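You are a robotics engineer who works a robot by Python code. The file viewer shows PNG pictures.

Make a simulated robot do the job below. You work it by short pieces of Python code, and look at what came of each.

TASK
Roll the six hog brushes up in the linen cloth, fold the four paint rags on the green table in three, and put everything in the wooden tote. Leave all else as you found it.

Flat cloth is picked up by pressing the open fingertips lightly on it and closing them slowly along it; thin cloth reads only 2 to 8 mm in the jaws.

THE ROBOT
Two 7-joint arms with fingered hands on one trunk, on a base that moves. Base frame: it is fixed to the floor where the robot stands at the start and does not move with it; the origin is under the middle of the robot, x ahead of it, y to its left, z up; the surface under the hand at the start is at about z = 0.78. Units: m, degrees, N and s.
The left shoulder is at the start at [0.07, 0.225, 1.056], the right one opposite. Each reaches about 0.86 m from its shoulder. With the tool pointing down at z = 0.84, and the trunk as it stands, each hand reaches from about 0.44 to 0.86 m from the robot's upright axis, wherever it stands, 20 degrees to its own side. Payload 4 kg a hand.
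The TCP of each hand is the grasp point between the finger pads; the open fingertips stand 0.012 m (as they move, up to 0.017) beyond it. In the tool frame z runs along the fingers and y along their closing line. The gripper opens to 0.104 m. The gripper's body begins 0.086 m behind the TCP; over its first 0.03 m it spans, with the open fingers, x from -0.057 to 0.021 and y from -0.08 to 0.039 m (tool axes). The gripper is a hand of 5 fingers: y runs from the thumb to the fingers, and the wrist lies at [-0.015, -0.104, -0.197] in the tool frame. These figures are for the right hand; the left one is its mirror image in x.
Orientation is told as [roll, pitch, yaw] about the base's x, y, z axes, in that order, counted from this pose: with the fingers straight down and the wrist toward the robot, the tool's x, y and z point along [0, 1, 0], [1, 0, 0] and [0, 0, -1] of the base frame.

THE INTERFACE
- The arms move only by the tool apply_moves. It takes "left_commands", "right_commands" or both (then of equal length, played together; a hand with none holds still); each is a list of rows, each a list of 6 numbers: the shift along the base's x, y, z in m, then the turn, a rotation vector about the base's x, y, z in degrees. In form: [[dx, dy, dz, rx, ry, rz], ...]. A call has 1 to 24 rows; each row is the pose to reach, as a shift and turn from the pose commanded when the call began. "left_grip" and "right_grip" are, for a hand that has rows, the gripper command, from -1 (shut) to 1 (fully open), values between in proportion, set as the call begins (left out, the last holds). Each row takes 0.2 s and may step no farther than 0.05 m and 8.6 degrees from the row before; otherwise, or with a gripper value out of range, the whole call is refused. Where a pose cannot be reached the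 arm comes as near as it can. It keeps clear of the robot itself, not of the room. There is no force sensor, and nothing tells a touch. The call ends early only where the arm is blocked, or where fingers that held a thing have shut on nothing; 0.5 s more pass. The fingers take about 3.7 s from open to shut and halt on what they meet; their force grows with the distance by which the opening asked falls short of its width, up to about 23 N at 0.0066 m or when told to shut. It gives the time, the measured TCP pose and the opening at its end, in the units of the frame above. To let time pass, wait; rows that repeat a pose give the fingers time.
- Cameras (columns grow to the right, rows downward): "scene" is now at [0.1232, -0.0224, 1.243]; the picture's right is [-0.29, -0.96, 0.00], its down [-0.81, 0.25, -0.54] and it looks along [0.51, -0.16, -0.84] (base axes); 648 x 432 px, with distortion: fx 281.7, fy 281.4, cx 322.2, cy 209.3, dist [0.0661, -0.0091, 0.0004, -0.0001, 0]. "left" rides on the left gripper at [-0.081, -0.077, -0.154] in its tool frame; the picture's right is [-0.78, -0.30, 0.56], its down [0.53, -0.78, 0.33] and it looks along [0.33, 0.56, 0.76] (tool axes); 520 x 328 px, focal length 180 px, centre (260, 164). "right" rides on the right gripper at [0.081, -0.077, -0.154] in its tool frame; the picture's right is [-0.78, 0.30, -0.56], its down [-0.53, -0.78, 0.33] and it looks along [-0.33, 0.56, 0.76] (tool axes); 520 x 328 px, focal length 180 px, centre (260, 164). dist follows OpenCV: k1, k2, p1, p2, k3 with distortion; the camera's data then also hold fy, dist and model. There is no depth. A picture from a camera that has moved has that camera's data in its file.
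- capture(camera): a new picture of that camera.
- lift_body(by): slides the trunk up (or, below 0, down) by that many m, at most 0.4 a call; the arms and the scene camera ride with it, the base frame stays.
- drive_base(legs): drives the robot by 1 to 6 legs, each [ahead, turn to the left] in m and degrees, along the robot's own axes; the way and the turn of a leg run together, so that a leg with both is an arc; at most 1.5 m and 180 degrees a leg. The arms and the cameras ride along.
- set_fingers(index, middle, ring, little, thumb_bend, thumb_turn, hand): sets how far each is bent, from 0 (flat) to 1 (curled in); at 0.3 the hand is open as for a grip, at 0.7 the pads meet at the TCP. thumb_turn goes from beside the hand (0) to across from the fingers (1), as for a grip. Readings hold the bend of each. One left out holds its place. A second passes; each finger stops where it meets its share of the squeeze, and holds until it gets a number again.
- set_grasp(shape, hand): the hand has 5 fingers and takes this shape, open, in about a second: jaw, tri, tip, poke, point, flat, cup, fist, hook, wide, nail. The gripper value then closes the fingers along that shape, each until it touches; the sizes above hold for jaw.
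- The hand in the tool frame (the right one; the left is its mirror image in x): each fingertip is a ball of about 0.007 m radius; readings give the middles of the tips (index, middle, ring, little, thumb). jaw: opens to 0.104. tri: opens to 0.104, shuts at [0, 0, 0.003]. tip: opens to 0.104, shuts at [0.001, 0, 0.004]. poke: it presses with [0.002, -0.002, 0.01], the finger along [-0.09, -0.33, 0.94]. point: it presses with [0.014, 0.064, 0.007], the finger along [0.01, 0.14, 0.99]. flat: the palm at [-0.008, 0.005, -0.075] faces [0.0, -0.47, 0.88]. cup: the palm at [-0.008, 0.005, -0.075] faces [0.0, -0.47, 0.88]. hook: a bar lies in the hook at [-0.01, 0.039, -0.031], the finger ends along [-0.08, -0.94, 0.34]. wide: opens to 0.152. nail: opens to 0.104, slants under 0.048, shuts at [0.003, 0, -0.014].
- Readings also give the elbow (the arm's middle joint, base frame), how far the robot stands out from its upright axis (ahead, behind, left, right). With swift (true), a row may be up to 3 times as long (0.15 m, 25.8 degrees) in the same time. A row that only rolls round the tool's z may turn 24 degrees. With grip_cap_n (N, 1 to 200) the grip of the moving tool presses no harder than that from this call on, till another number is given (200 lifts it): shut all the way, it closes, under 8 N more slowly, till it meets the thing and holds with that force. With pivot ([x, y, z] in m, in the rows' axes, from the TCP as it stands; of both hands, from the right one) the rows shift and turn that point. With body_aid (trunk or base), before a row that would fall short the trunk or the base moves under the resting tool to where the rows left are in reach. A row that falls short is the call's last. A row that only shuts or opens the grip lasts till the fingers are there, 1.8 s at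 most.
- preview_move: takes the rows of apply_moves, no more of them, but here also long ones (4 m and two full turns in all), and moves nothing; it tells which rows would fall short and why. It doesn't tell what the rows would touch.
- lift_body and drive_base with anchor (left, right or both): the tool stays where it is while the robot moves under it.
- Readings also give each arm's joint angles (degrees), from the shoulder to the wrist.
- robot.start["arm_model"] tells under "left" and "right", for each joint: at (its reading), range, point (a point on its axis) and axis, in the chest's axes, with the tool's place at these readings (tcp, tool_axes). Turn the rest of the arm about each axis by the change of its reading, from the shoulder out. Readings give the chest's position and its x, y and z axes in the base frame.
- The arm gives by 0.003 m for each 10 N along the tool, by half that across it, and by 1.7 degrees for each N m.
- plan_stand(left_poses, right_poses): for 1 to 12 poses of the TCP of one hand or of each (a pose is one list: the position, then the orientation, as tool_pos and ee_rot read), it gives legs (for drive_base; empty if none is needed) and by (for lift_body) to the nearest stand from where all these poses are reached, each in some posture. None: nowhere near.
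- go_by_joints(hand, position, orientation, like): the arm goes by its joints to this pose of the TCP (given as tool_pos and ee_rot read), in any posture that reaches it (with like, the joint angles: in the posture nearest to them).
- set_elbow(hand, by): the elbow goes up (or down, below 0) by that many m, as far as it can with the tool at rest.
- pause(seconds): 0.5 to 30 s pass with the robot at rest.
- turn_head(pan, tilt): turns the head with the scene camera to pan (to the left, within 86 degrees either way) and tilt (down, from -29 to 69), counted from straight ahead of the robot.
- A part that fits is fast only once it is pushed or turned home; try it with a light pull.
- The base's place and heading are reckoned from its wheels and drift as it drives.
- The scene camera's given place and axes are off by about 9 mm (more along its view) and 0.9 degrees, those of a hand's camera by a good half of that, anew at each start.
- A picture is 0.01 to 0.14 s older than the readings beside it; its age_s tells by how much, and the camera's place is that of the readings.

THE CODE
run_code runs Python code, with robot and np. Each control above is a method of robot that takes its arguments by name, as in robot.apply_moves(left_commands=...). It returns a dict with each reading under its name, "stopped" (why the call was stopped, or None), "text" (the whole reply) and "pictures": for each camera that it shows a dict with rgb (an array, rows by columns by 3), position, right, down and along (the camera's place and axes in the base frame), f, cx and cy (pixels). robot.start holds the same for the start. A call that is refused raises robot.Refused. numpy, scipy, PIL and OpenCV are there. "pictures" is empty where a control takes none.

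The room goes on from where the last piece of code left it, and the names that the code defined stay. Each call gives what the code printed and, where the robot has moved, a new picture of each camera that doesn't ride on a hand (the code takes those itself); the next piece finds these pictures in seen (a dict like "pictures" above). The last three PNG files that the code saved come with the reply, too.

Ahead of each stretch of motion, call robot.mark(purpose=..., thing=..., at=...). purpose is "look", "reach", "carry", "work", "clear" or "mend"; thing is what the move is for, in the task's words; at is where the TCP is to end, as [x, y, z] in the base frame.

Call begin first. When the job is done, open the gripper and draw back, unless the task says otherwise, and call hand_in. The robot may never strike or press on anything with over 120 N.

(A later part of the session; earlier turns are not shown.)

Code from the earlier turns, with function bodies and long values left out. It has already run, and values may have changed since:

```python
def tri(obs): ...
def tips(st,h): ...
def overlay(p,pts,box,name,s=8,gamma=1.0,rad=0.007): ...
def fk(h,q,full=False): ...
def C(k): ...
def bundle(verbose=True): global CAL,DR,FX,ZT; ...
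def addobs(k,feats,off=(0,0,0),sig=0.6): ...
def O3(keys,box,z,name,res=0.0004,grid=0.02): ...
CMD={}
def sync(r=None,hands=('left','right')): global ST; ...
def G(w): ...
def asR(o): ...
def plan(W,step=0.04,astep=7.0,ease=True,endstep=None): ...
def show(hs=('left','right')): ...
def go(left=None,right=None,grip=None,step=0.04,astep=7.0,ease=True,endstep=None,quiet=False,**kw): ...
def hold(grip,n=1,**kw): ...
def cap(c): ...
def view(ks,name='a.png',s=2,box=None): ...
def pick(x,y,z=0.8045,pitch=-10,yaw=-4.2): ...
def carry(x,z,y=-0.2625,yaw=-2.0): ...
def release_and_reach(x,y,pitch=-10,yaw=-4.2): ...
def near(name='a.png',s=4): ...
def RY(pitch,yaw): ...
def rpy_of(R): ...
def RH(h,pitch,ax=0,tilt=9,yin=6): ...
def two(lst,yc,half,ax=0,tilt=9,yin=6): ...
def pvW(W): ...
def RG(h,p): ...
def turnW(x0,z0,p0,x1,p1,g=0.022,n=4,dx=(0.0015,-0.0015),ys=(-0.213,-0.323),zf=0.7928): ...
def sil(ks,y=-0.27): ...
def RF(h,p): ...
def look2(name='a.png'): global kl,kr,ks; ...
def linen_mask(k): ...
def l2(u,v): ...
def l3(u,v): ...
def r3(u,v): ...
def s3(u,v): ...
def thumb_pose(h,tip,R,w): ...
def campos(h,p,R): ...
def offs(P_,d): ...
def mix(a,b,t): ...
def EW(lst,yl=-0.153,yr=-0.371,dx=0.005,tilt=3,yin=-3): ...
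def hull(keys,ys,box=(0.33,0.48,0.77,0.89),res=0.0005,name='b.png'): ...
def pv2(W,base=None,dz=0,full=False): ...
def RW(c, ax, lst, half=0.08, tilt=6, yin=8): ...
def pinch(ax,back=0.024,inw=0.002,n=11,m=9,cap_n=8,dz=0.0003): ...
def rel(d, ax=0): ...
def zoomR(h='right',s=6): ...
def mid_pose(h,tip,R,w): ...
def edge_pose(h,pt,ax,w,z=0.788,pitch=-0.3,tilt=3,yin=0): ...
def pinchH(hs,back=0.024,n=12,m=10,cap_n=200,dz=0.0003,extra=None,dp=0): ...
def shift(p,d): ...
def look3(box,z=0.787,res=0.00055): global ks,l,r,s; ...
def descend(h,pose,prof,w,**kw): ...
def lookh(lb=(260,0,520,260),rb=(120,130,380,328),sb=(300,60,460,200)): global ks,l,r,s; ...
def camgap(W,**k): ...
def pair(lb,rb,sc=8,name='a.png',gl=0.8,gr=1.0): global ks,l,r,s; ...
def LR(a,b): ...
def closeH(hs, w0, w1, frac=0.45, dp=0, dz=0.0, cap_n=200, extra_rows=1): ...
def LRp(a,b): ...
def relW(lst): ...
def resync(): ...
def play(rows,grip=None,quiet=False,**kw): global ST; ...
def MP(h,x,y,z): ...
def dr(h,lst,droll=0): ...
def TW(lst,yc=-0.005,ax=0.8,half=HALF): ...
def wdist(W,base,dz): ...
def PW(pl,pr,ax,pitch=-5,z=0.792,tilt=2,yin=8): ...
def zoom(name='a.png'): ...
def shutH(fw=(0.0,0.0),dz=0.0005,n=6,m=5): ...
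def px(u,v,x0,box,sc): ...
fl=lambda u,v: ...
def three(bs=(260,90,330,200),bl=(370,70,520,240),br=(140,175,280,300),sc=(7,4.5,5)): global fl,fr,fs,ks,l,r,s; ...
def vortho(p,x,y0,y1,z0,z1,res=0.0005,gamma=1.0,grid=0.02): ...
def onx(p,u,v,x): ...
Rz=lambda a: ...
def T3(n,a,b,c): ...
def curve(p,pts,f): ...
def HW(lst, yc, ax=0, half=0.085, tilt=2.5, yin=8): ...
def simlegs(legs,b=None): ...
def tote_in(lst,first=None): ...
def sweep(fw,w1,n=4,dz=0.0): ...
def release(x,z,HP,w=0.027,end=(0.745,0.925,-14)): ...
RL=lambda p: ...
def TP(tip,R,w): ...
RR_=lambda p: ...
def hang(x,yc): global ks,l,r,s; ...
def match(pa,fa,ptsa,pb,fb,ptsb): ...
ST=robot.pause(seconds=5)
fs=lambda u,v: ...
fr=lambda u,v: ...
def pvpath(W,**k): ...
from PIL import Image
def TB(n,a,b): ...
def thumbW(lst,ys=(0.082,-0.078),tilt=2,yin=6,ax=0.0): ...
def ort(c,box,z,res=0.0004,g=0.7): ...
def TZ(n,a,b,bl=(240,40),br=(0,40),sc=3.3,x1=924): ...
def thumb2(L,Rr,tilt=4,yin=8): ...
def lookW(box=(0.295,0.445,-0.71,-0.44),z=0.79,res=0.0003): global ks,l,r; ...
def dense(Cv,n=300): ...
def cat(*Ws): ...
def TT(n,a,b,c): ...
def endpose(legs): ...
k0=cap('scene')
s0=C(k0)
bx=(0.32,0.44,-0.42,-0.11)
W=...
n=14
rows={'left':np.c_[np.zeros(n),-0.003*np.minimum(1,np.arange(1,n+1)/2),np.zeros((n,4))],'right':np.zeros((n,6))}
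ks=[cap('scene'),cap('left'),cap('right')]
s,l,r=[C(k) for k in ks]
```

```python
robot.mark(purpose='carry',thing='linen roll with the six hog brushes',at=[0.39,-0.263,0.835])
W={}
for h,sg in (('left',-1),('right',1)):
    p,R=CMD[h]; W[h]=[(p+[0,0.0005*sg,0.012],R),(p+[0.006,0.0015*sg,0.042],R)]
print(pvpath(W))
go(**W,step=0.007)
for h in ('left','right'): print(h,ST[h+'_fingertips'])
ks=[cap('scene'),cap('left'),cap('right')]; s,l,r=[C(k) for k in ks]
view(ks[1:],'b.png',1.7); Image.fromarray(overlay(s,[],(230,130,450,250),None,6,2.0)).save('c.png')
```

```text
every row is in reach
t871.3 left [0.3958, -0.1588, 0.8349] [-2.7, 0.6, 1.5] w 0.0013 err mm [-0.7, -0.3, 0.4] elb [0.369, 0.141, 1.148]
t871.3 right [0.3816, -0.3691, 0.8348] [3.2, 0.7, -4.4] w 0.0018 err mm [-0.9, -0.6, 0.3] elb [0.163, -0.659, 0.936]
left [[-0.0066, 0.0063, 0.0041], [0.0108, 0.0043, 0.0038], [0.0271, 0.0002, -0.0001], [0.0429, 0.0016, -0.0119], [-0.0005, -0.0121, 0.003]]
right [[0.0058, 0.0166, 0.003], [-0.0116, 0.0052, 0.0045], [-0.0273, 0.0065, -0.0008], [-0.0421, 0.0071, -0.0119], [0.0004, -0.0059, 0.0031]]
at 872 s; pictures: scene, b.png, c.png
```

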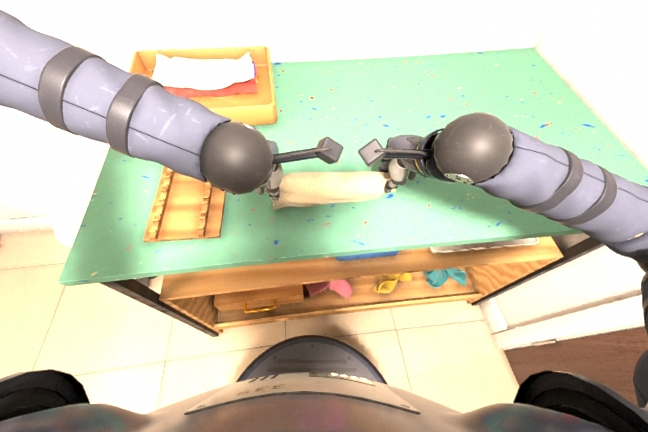

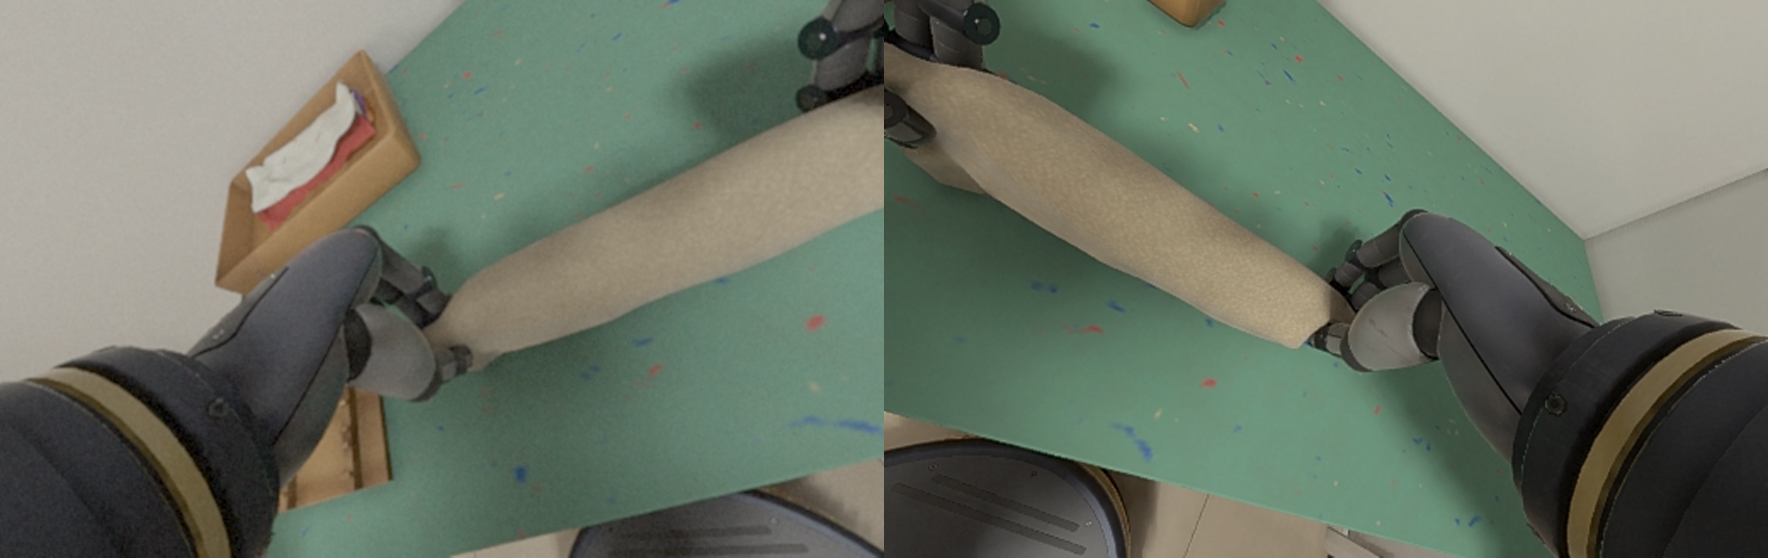

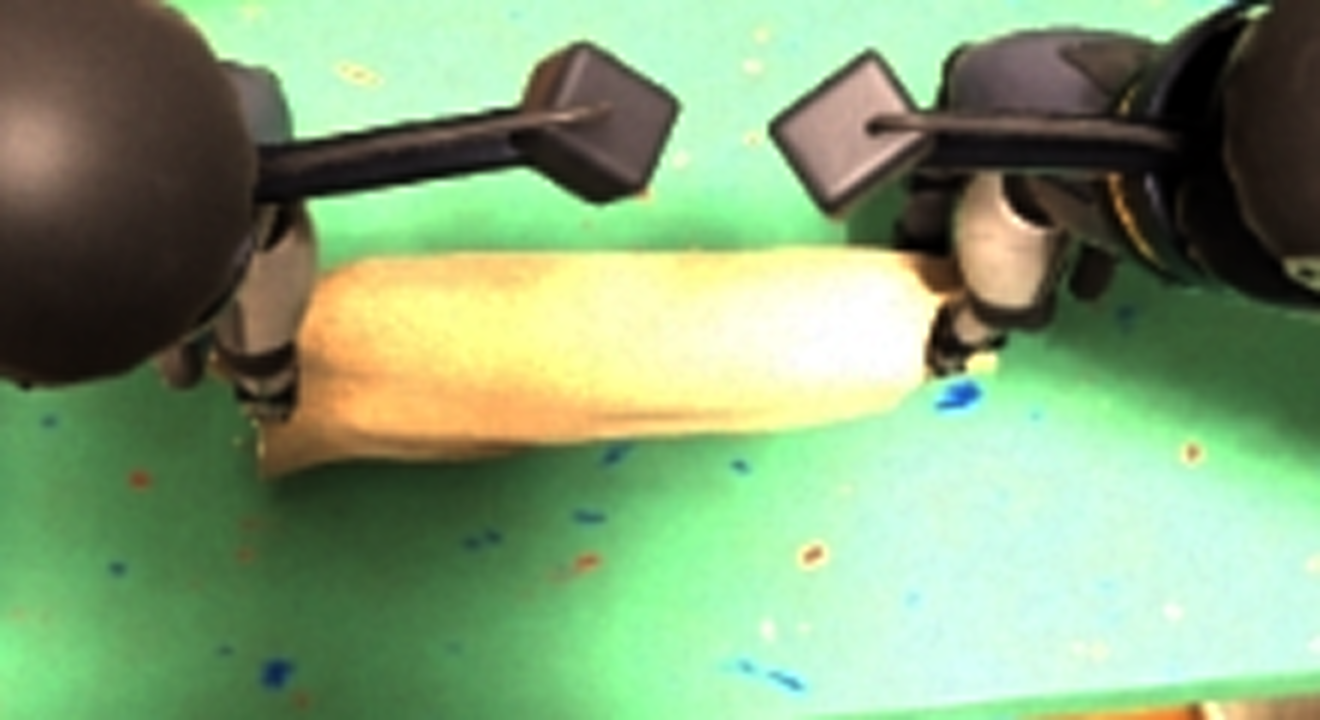

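```python
X,e=tri([(r,(938-884)/1.7,183/1.7),(s,230+268/6,130+478/6)]); print('tail corner',X.round(3),np.round(e,1).tolist())
bx_,by_,bh_=ST['robot x, y, heading']
Wt=HW([(0.66,0.92,-6),(0.728,0.875,-10),(0.728,0.835,-10),(0.695,0.799,-5),(0.695,0.90,-5)],-0.004,0.9,half=0.102,tilt=-1,yin=7)
print(camgap(Wt).min(1))
for leg in ([0,19],[0.015,19],[0.028,15.4],[0.028,19],[0.03,22]):
    b=endpose([leg]); print(leg,b,pv2(Wt,b)[:120],np.round(wdist(Wt,b,0),2).max(1))
```

```text
tail corner [ 0.383 -0.151  0.785] [[0.0, 0.7], [-0.1, -0.3]]
[0.056 0.204]
[0, 19] (np.float64(-0.0379), np.float64(-0.1665), 10.7) every row is in reach [0.64 0.61]
[0.015, 19] (np.float64(-0.023), np.float64(-0.1662), 10.7) every row is in reach [0.63 0.6 ]
[0.028, 15.4] (np.float64(-0.01), np.float64(-0.1668), 7.1) every row is in reach [0.6 0.6]
[0.028, 19] (np.float64(-0.01), np.float64(-0.1659), 10.7) every row is in reach [0.61 0.59]
[0.03, 22] (np.float64(-0.0081), np.float64(-0.1651), 13.7) every row is in reach [0.62 0.58]
at 872 s; pictures: scene
```

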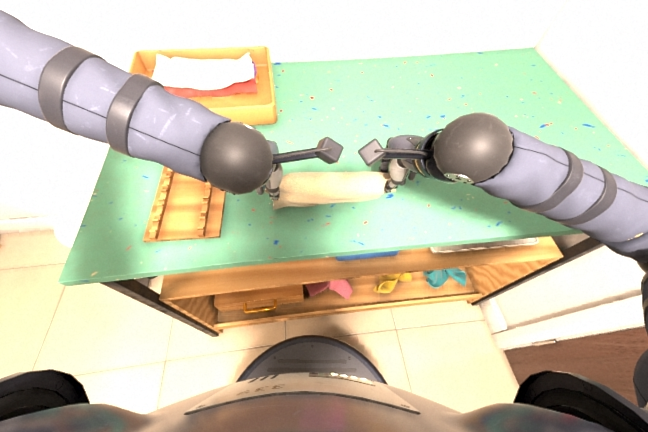

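```python
robot.mark(purpose='carry',thing='linen roll with the six hog brushes',at=[0.627,-0.198,0.93])
W1={h:[(CMD[h][0]+[0.022,0.0,0.04],CMD[h][1])] for h in ('left','right')}
W=cat(W1,HW([(0.50,0.915,-2,-0.24)],0,-8.5,half=0.1048,tilt=2,yin=0),HW([(0.627,0.93,-4,-0.198)],0,-14.5,half=0.104,tilt=1,yin=3))
print(camgap(W).min(1),pvpath(W,step=0.016))
go(**W,step=0.016)
for h in ('left','right'): print(h,ST[h+'_fingertips'])
ks=[cap('scene'),cap('left'),cap('right')]; s,l,r=[C(k) for k in ks]
view(ks[1:],'b.png',1.7); Image.fromarray(overlay(s,[],(200,20,400,140),None,6,2.0)).save('c.png')
```

```text
[0.057 0.208] every row is in reach
t876.5 left [0.6531, -0.0974, 0.9299] [-0.9, -4.0, -17.3] w 0.0013 err mm [0.1, -0.1, -0.1] elb [0.347, 0.193, 1.146]
t876.5 right [0.6012, -0.2992, 0.9301] [0.9, -4.2, -11.7] w 0.0018 err mm [0.2, -0.5, 0.1] elb [0.303, -0.52, 1.005]
left [[-0.0066, 0.0063, 0.0041], [0.0108, 0.0043, 0.0038], [0.0271, 0.0002, -0.0001], [0.0429, 0.0016, -0.0119], [-0.0005, -0.0121, 0.003]]
right [[0.0058, 0.0166, 0.003], [-0.0116, 0.0052, 0.0045], [-0.0273, 0.0065, -0.0008], [-0.0421, 0.0071, -0.0119], [0.0011, -0.0057, 0.0043]]
at 877 s; pictures: scene, b.png, c.png
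```

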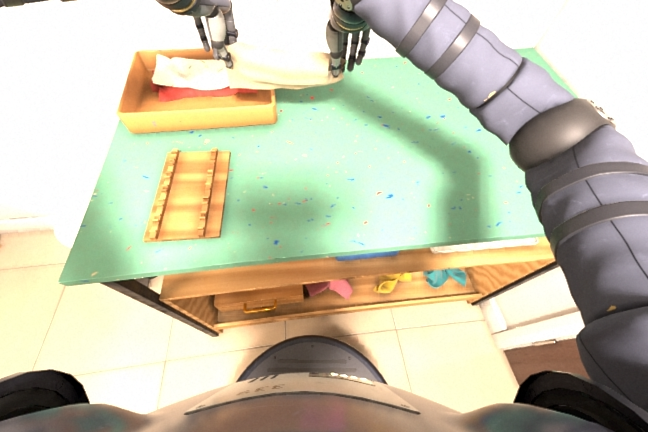

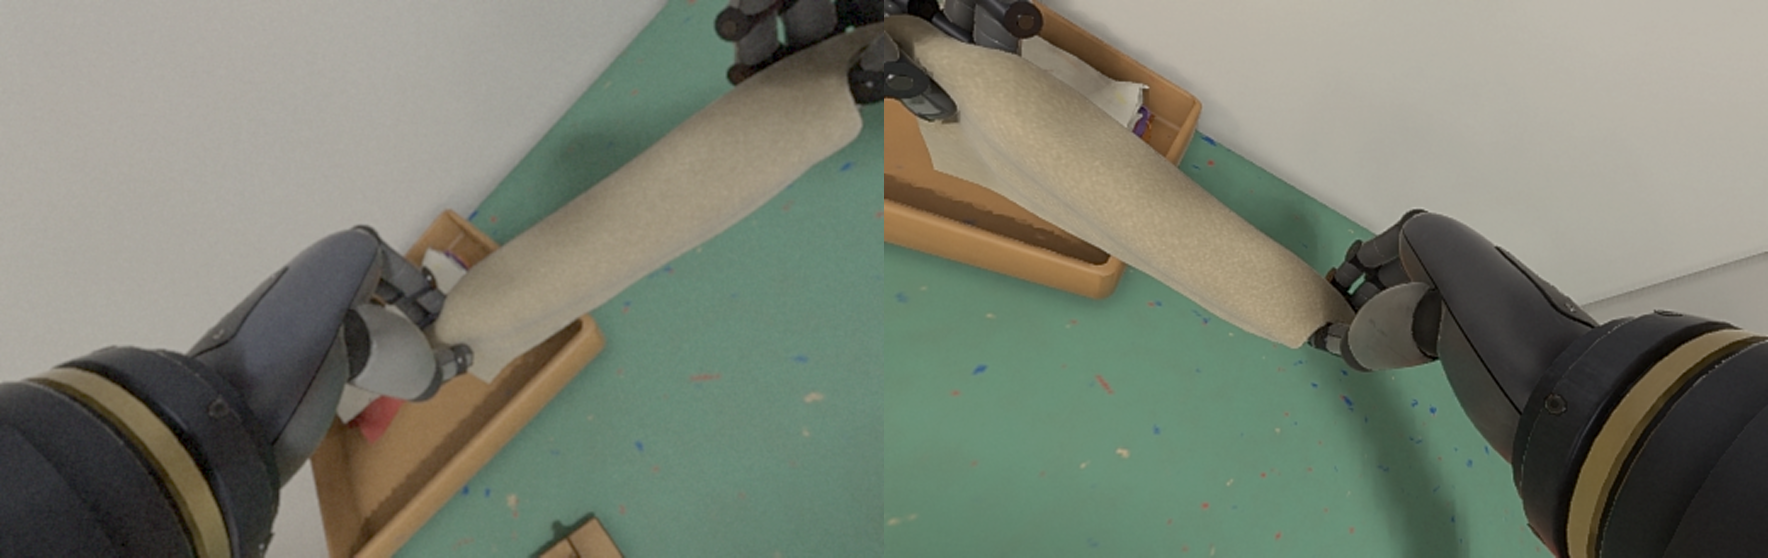

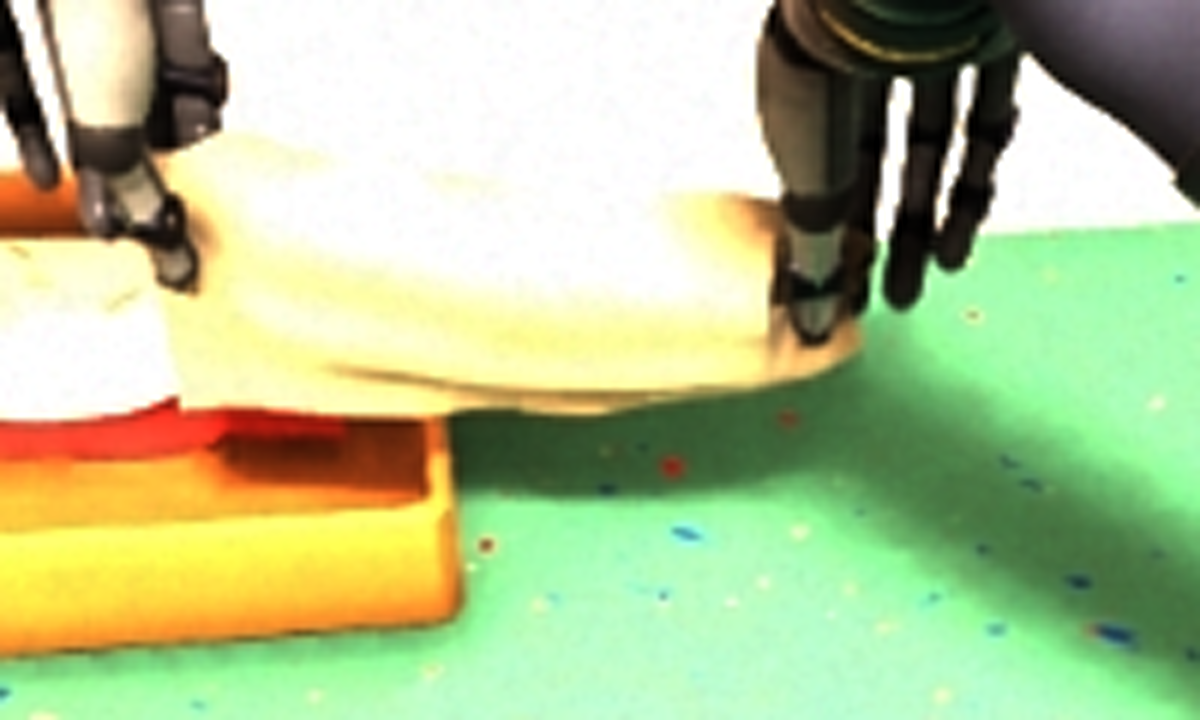

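```python
robot.mark(purpose='carry',thing='linen roll with the six hog brushes',at=[0.64,-0.01,0.93])
r_=robot.drive_base(legs=[[0.022,16]]); sync(r_); print(r_['stopped'],r_['robot x, y, heading']); show()
for h in ('left','right'): print(h,ST[h+'_fingertips'])
ks=[cap('scene'),cap('left'),cap('right')]; s,l,r=[C(k) for k in ks]
view(ks[1:],'b.png',1.7); Image.fromarray(overlay(s,[],(190,20,390,140),None,6,2.0)).save('c.png')
bx=(0.60,0.90,-0.20,0.19)
Image.fromarray(np.hstack([ort(c,bx,0.835,0.00063,g) for c,g in ((s,2.0),(l,0.8),(r,0.9))])).save('a.png')
```

```text
None [-0.0148, -0.1707, 8.3]
t880.5 left [0.6264, 0.0935, 0.9303] [-0.9, -4.1, -1.0] w 0.0013 err mm [0.0, 0.0, 0.0] elb [0.251, 0.285, 1.15]
t880.5 right [0.6334, -0.1145, 0.9302] [0.9, -4.2, 4.6] w 0.0018 err mm [0.0, 0.0, 0.0] elb [0.41, -0.411, 1.004]
left [[-0.0066, 0.0063, 0.0041], [0.0108, 0.0043, 0.0038], [0.0271, 0.0002, -0.0001], [0.0429, 0.0016, -0.0119], [-0.0005, -0.0121, 0.003]]
right [[0.0058, 0.0166, 0.003], [-0.0116, 0.0052, 0.0045], [-0.0273, 0.0065, -0.0008], [-0.0421, 0.0071, -0.0119], [0.0011, -0.0057, 0.0043]]
at 881 s; pictures: scene, b.png, c.png, a.png
```

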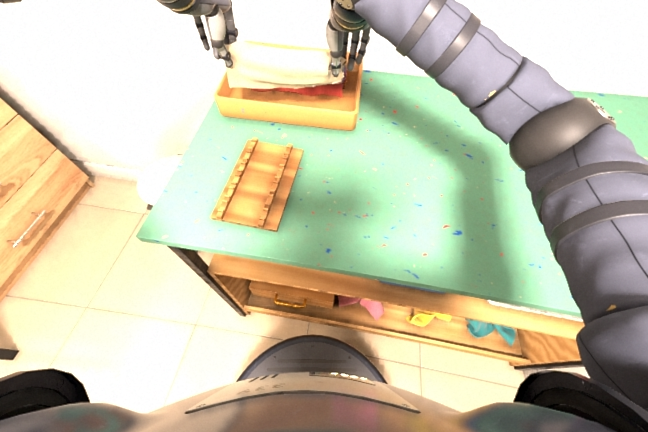

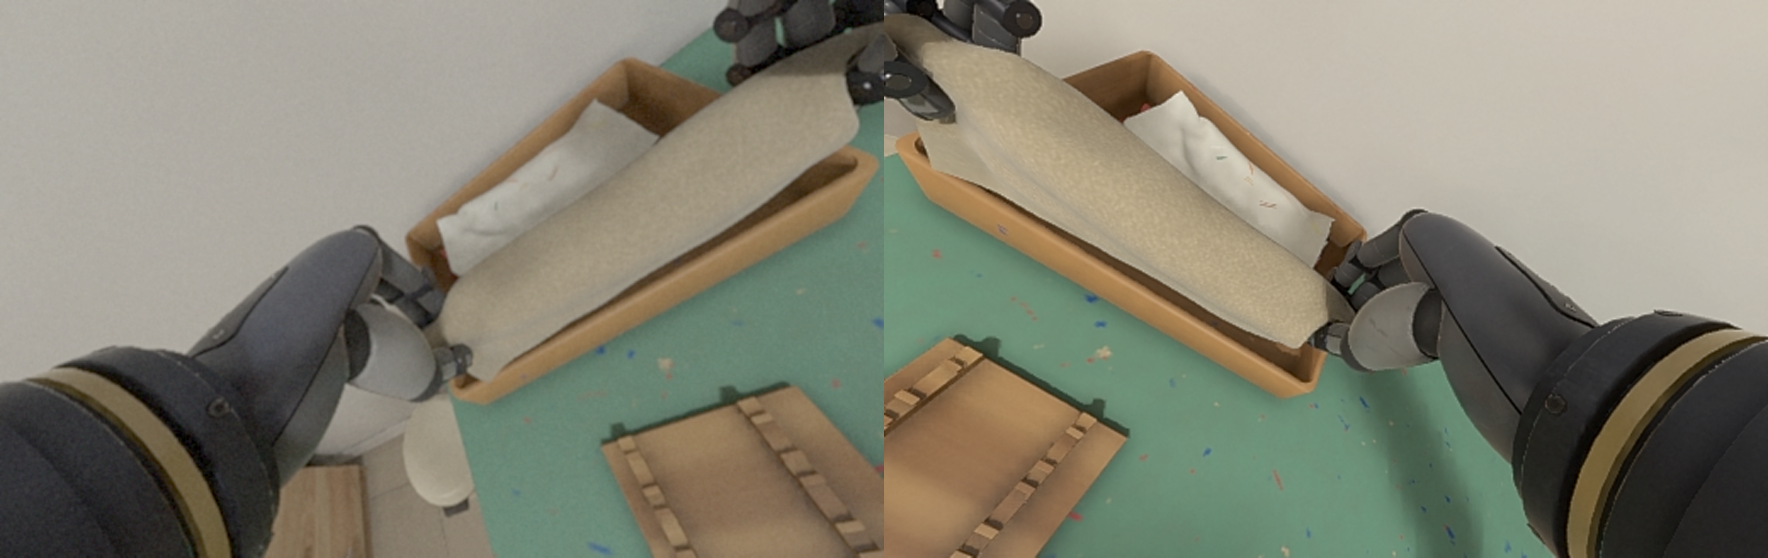

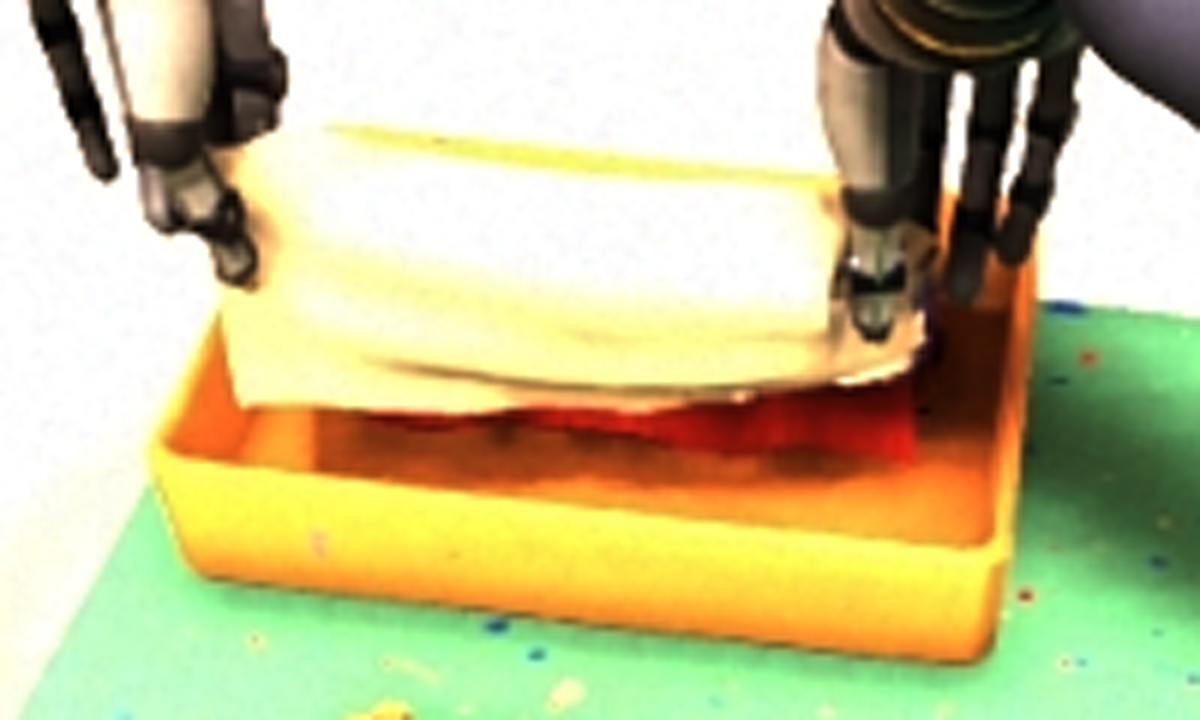

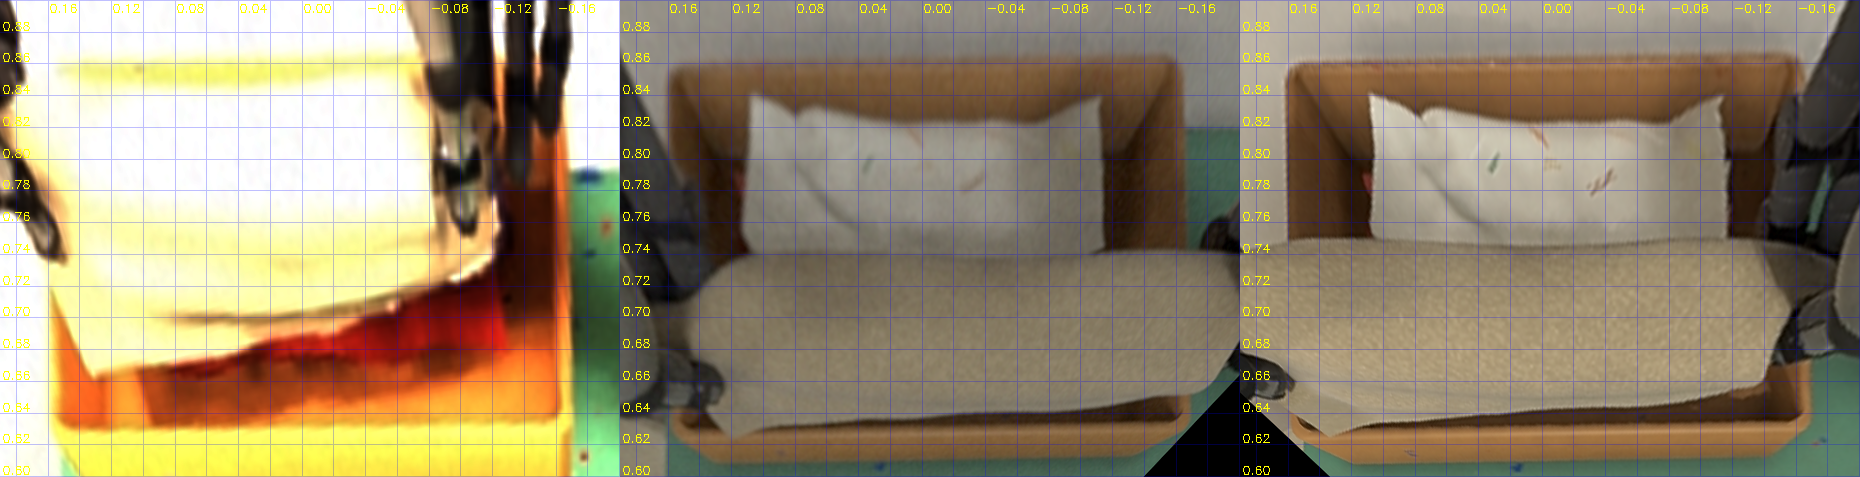

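```python
AX=1.0; YC=-0.004; HP=dict(half=0.103,tilt=-3,yin=9)
robot.mark(purpose='carry',thing='linen roll with the six hog brushes',at=[0.692,YC,0.803])
W=cat(HW([(0.685,0.908,-4,-0.006)],0,1.3,half=0.1035,tilt=-1,yin=6),HW([(0.72,0.868,-5),(0.722,0.85,-5)],YC,AX,**HP))
W2=HW([(0.719,0.834,-5),(0.706,0.817,-4.5),(0.692,0.803,-4)],YC,AX,**HP)
print(camgap(cat(W,W2)).min(1),pvpath(cat(W,W2),step=0.014))
go(**W,step=0.014)
for h in ('left','right'): print(h,tips(ST,h).round(4).tolist())
ks=[cap('scene'),cap('left'),cap('right')]; s,l,r=[C(k) for k in ks]
view(ks[1:],'b.png',1.7); Image.fromarray(overlay(s,[],(200,20,380,140),None,7,1.6)).save('c.png')
Image.fromarray(np.hstack([ort(c,bx,0.835,0.00063,g) for c,g in ((s,2.0),(l,0.8),(r,0.9))])).save('a.png')
```

```text
[0.054 0.206] every row is in reach
t884.1 left [0.7197, 0.0992, 0.8508] [3.6, -4.3, -8.1] w 0.0013 err mm [-0.5, 0.2, 0.8] elb [0.312, 0.22, 1.089]
t884.1 right [0.7237, -0.1071, 0.85] [-3.9, -4.7, 10.1] w 0.0019 err mm [-0.1, -0.1, 0.0] elb [0.407, -0.364, 0.989]
left [[0.7254, 0.092, 0.8468], [0.7257, 0.1095, 0.848], [0.7236, 0.126, 0.8526], [0.7261, 0.1408, 0.8654], [0.7079, 0.1006, 0.8469]]
right [[0.741, -0.0991, 0.8469], [0.7312, -0.1178, 0.8467], [0.7346, -0.1328, 0.8532], [0.7367, -0.1466, 0.8653], [0.7183, -0.1072, 0.8452]]
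at 884 s; pictures: scene, b.png, c.png, a.png
```

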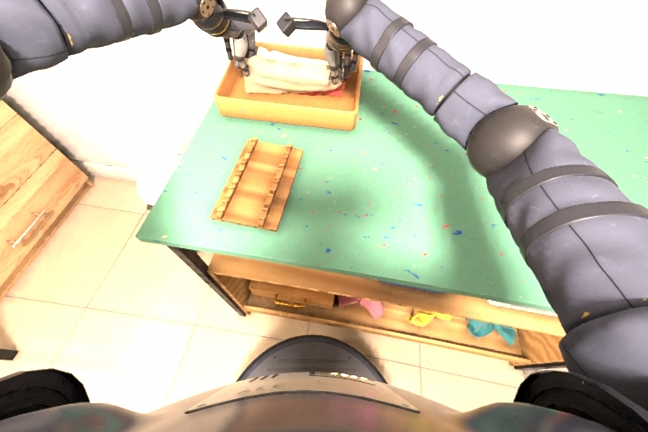

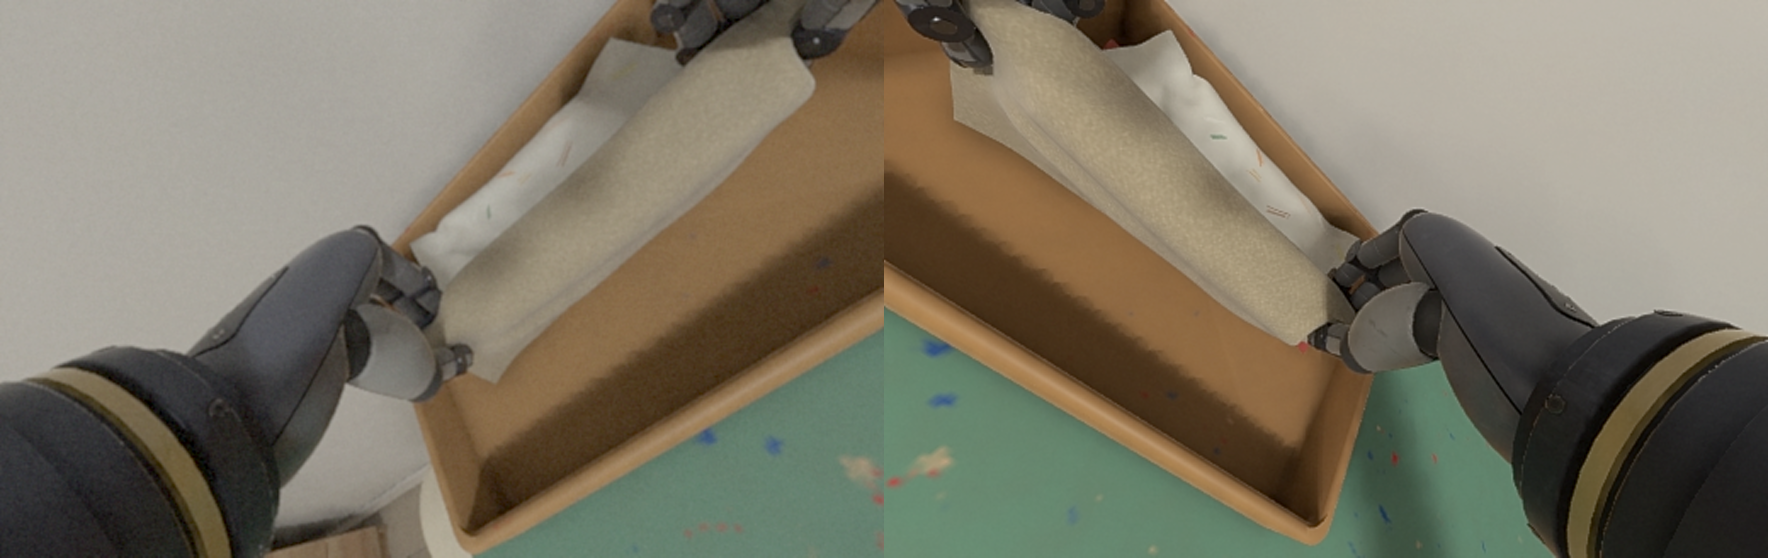

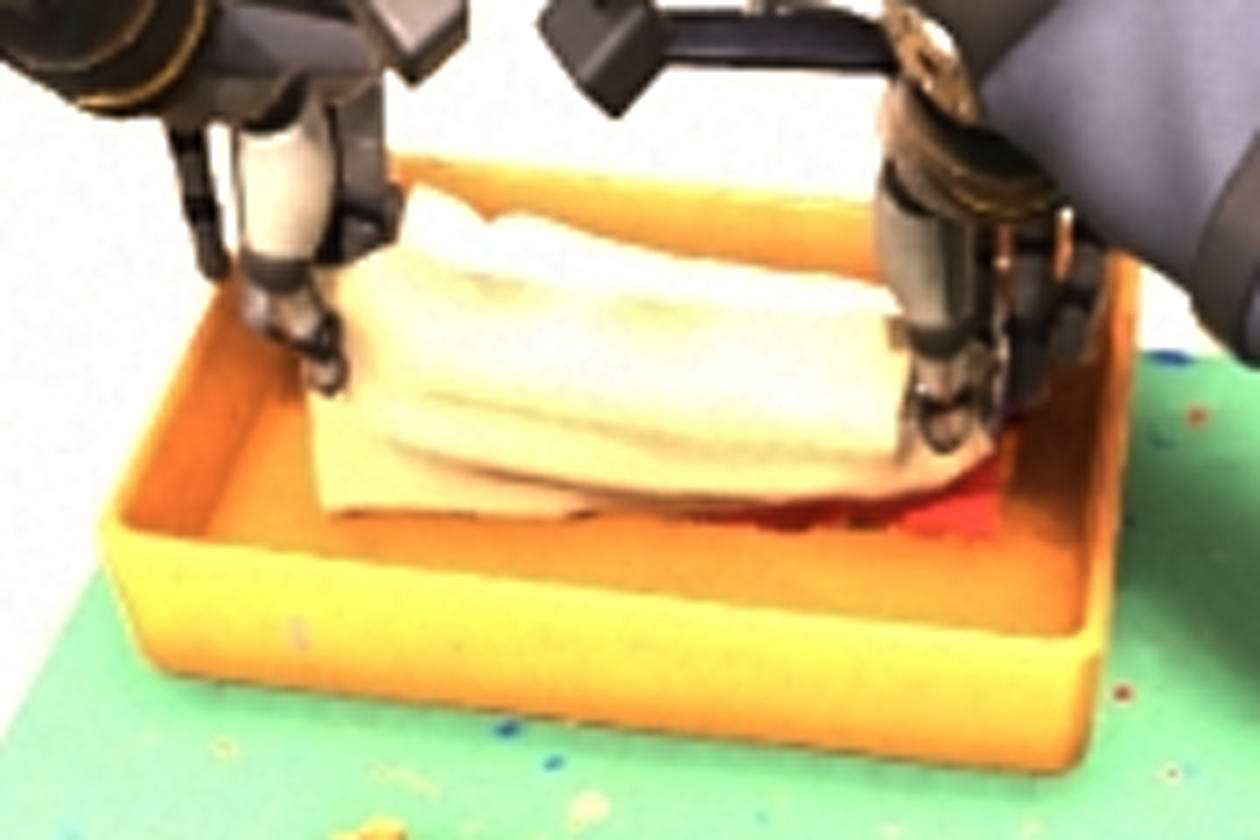

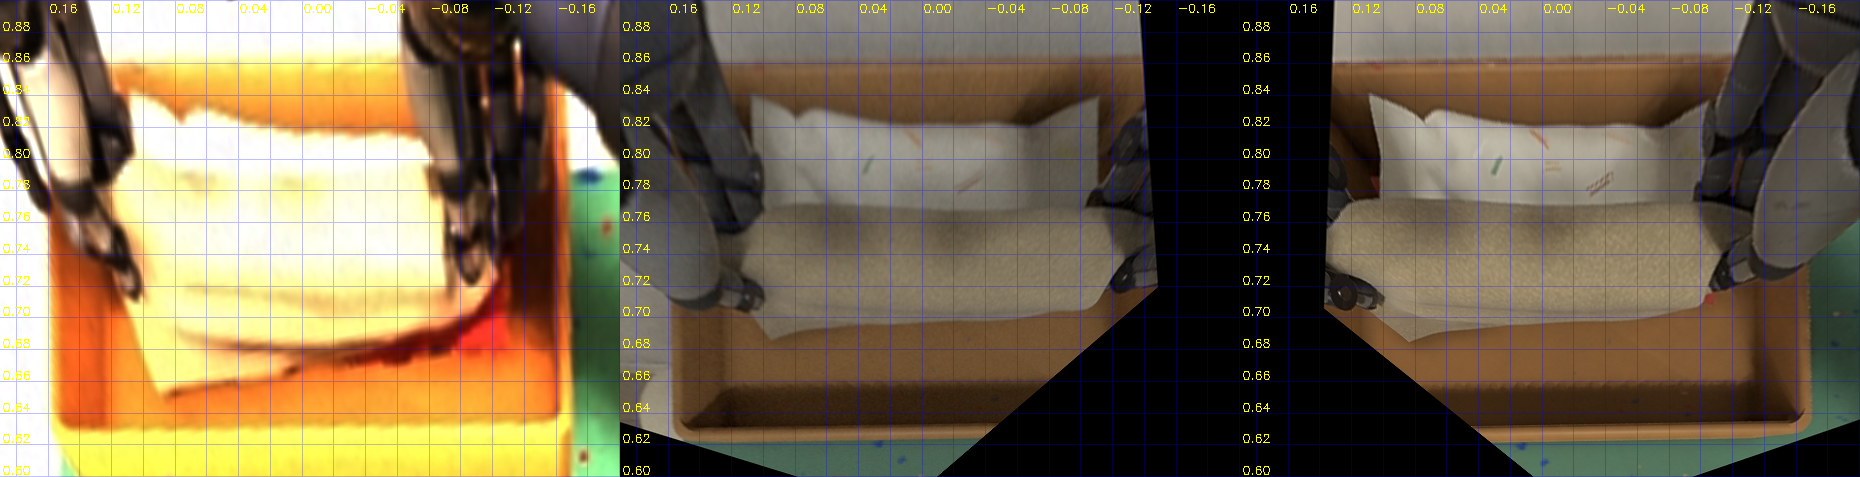

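```python
def TS(n,a,b,c,bs=(200,20),sc=7):
    L=[]
    if a: L.append((l,a[0]/1.7,a[1]/1.7))
    if b: L.append((r,(b[0]-884)/1.7,b[1]/1.7))
    if c: L.append((s,bs[0]+c[0]/sc,bs[1]+c[1]/sc))
    X,e=tri(L); print(n,X.round(3),np.round(e,1).tolist()); return X
_=[TS('tail L',(496,382),(954,120),(326,513)),TS('outer edge R',(813,88),(1298,345),(897,462))]
print(pvpath(HW([(0.733,0.842,-5),(0.724,0.831,-5),(0.707,0.816,-4.5),(0.690,0.803,-4)],-0.005,AX,**HP),step=0.008))
Image.fromarray(overlay(s,[],(225,45,365,110),None,11,3.0)).save('c.png')
```

```text
tail L [0.702 0.111 0.795] [[-0.0, 0.3], [1.1, 1.0], [-0.2, -0.3]]
outer edge R [ 0.701 -0.097  0.846] [[-1.7, 1.7], [-2.3, 1.1], [0.9, -1.2]]
every row is in reach
at 889 s; pictures: scene, c.png
```

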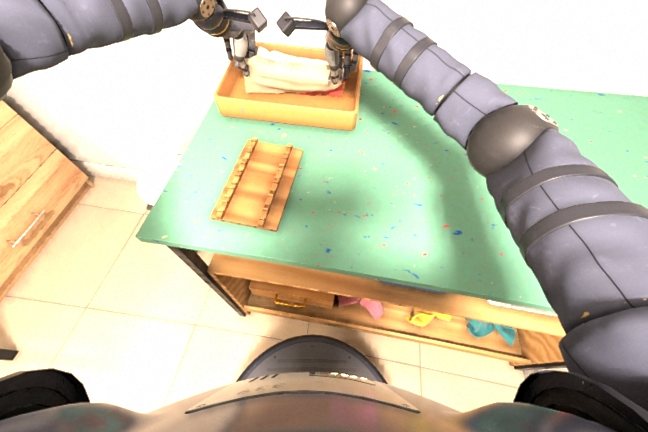

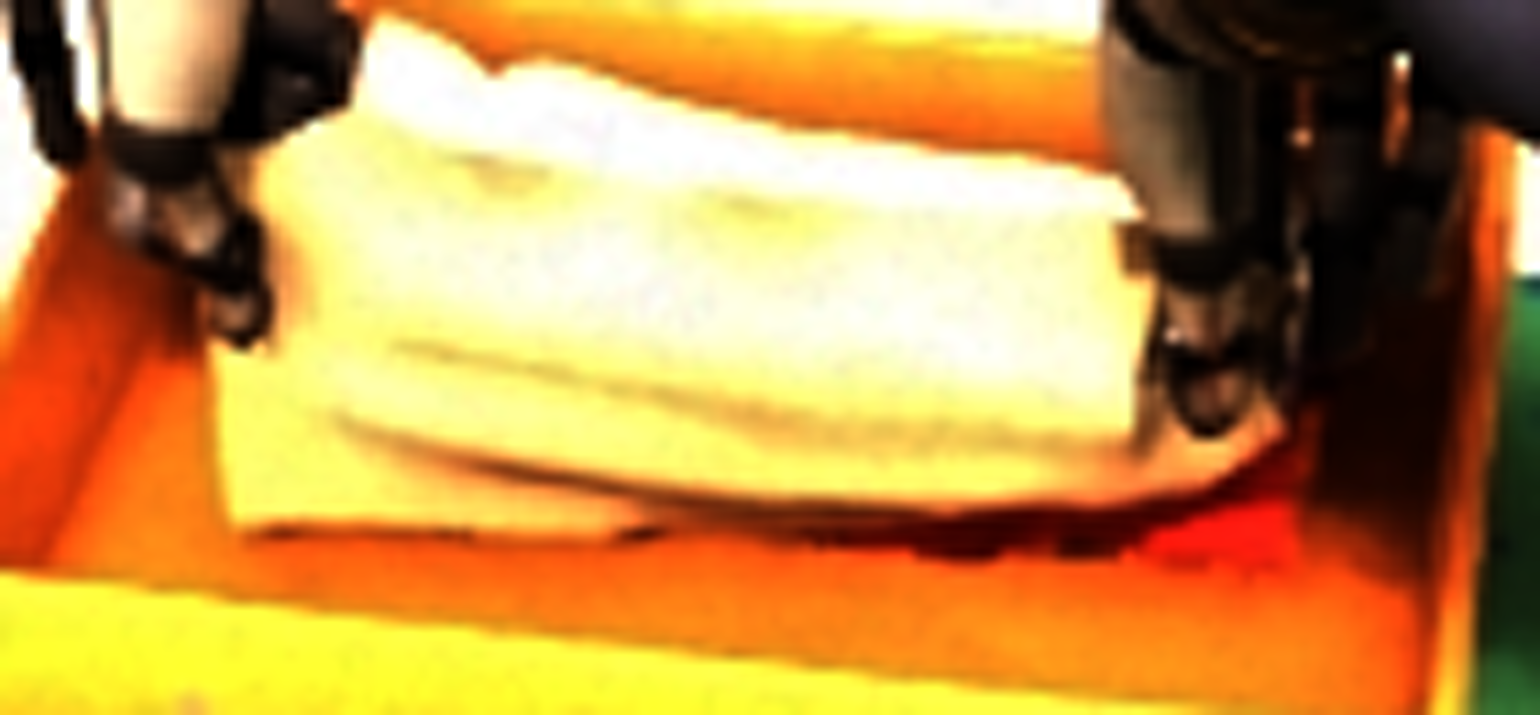

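```python
YC=-0.005
W2=HW([(0.731,0.845,-5),(0.728,0.836,-5),(0.711,0.82,-4.5),(0.691,0.804,-4)],YC,AX,**HP)
go(**W2,step=0.008)
for h in ('left','right'): print(h,tips(ST,h).round(4).tolist())
ks=[cap('scene'),cap('left'),cap('right')]; s,l,r=[C(k) for k in ks]
view(ks[1:],'b.png',1.7); Image.fromarray(overlay(s,[],(200,20,380,140),None,7,2.0)).save('c.png')
Image.fromarray(np.hstack([ort(c,bx,0.80,0.00063,g) for c,g in ((s,2.0),(l,0.8),(r,0.9))])).save('a.png')
```

```text
t895.5 left [0.689, 0.0978, 0.805] [3.5, -3.4, -8.0] w 0.0014 err mm [-0.2, -0.2, 1.0] elb [0.302, 0.239, 1.081]
t895.5 right [0.6923, -0.1084, 0.805] [-3.4, -3.8, 10.0] w 0.0021 err mm [-0.5, -0.4, 1.0] elb [0.4, -0.385, 0.961]
left [[0.6946, 0.0906, 0.8009], [0.695, 0.1081, 0.8021], [0.6929, 0.1246, 0.8068], [0.6956, 0.1394, 0.8196], [0.6772, 0.0991, 0.8013]]
right [[0.7095, -0.1004, 0.8016], [0.6997, -0.1191, 0.8015], [0.7033, -0.1341, 0.8078], [0.7055, -0.148, 0.8198], [0.6871, -0.1083, 0.8015]]
at 896 s; pictures: scene, b.png, c.png, a.png
```

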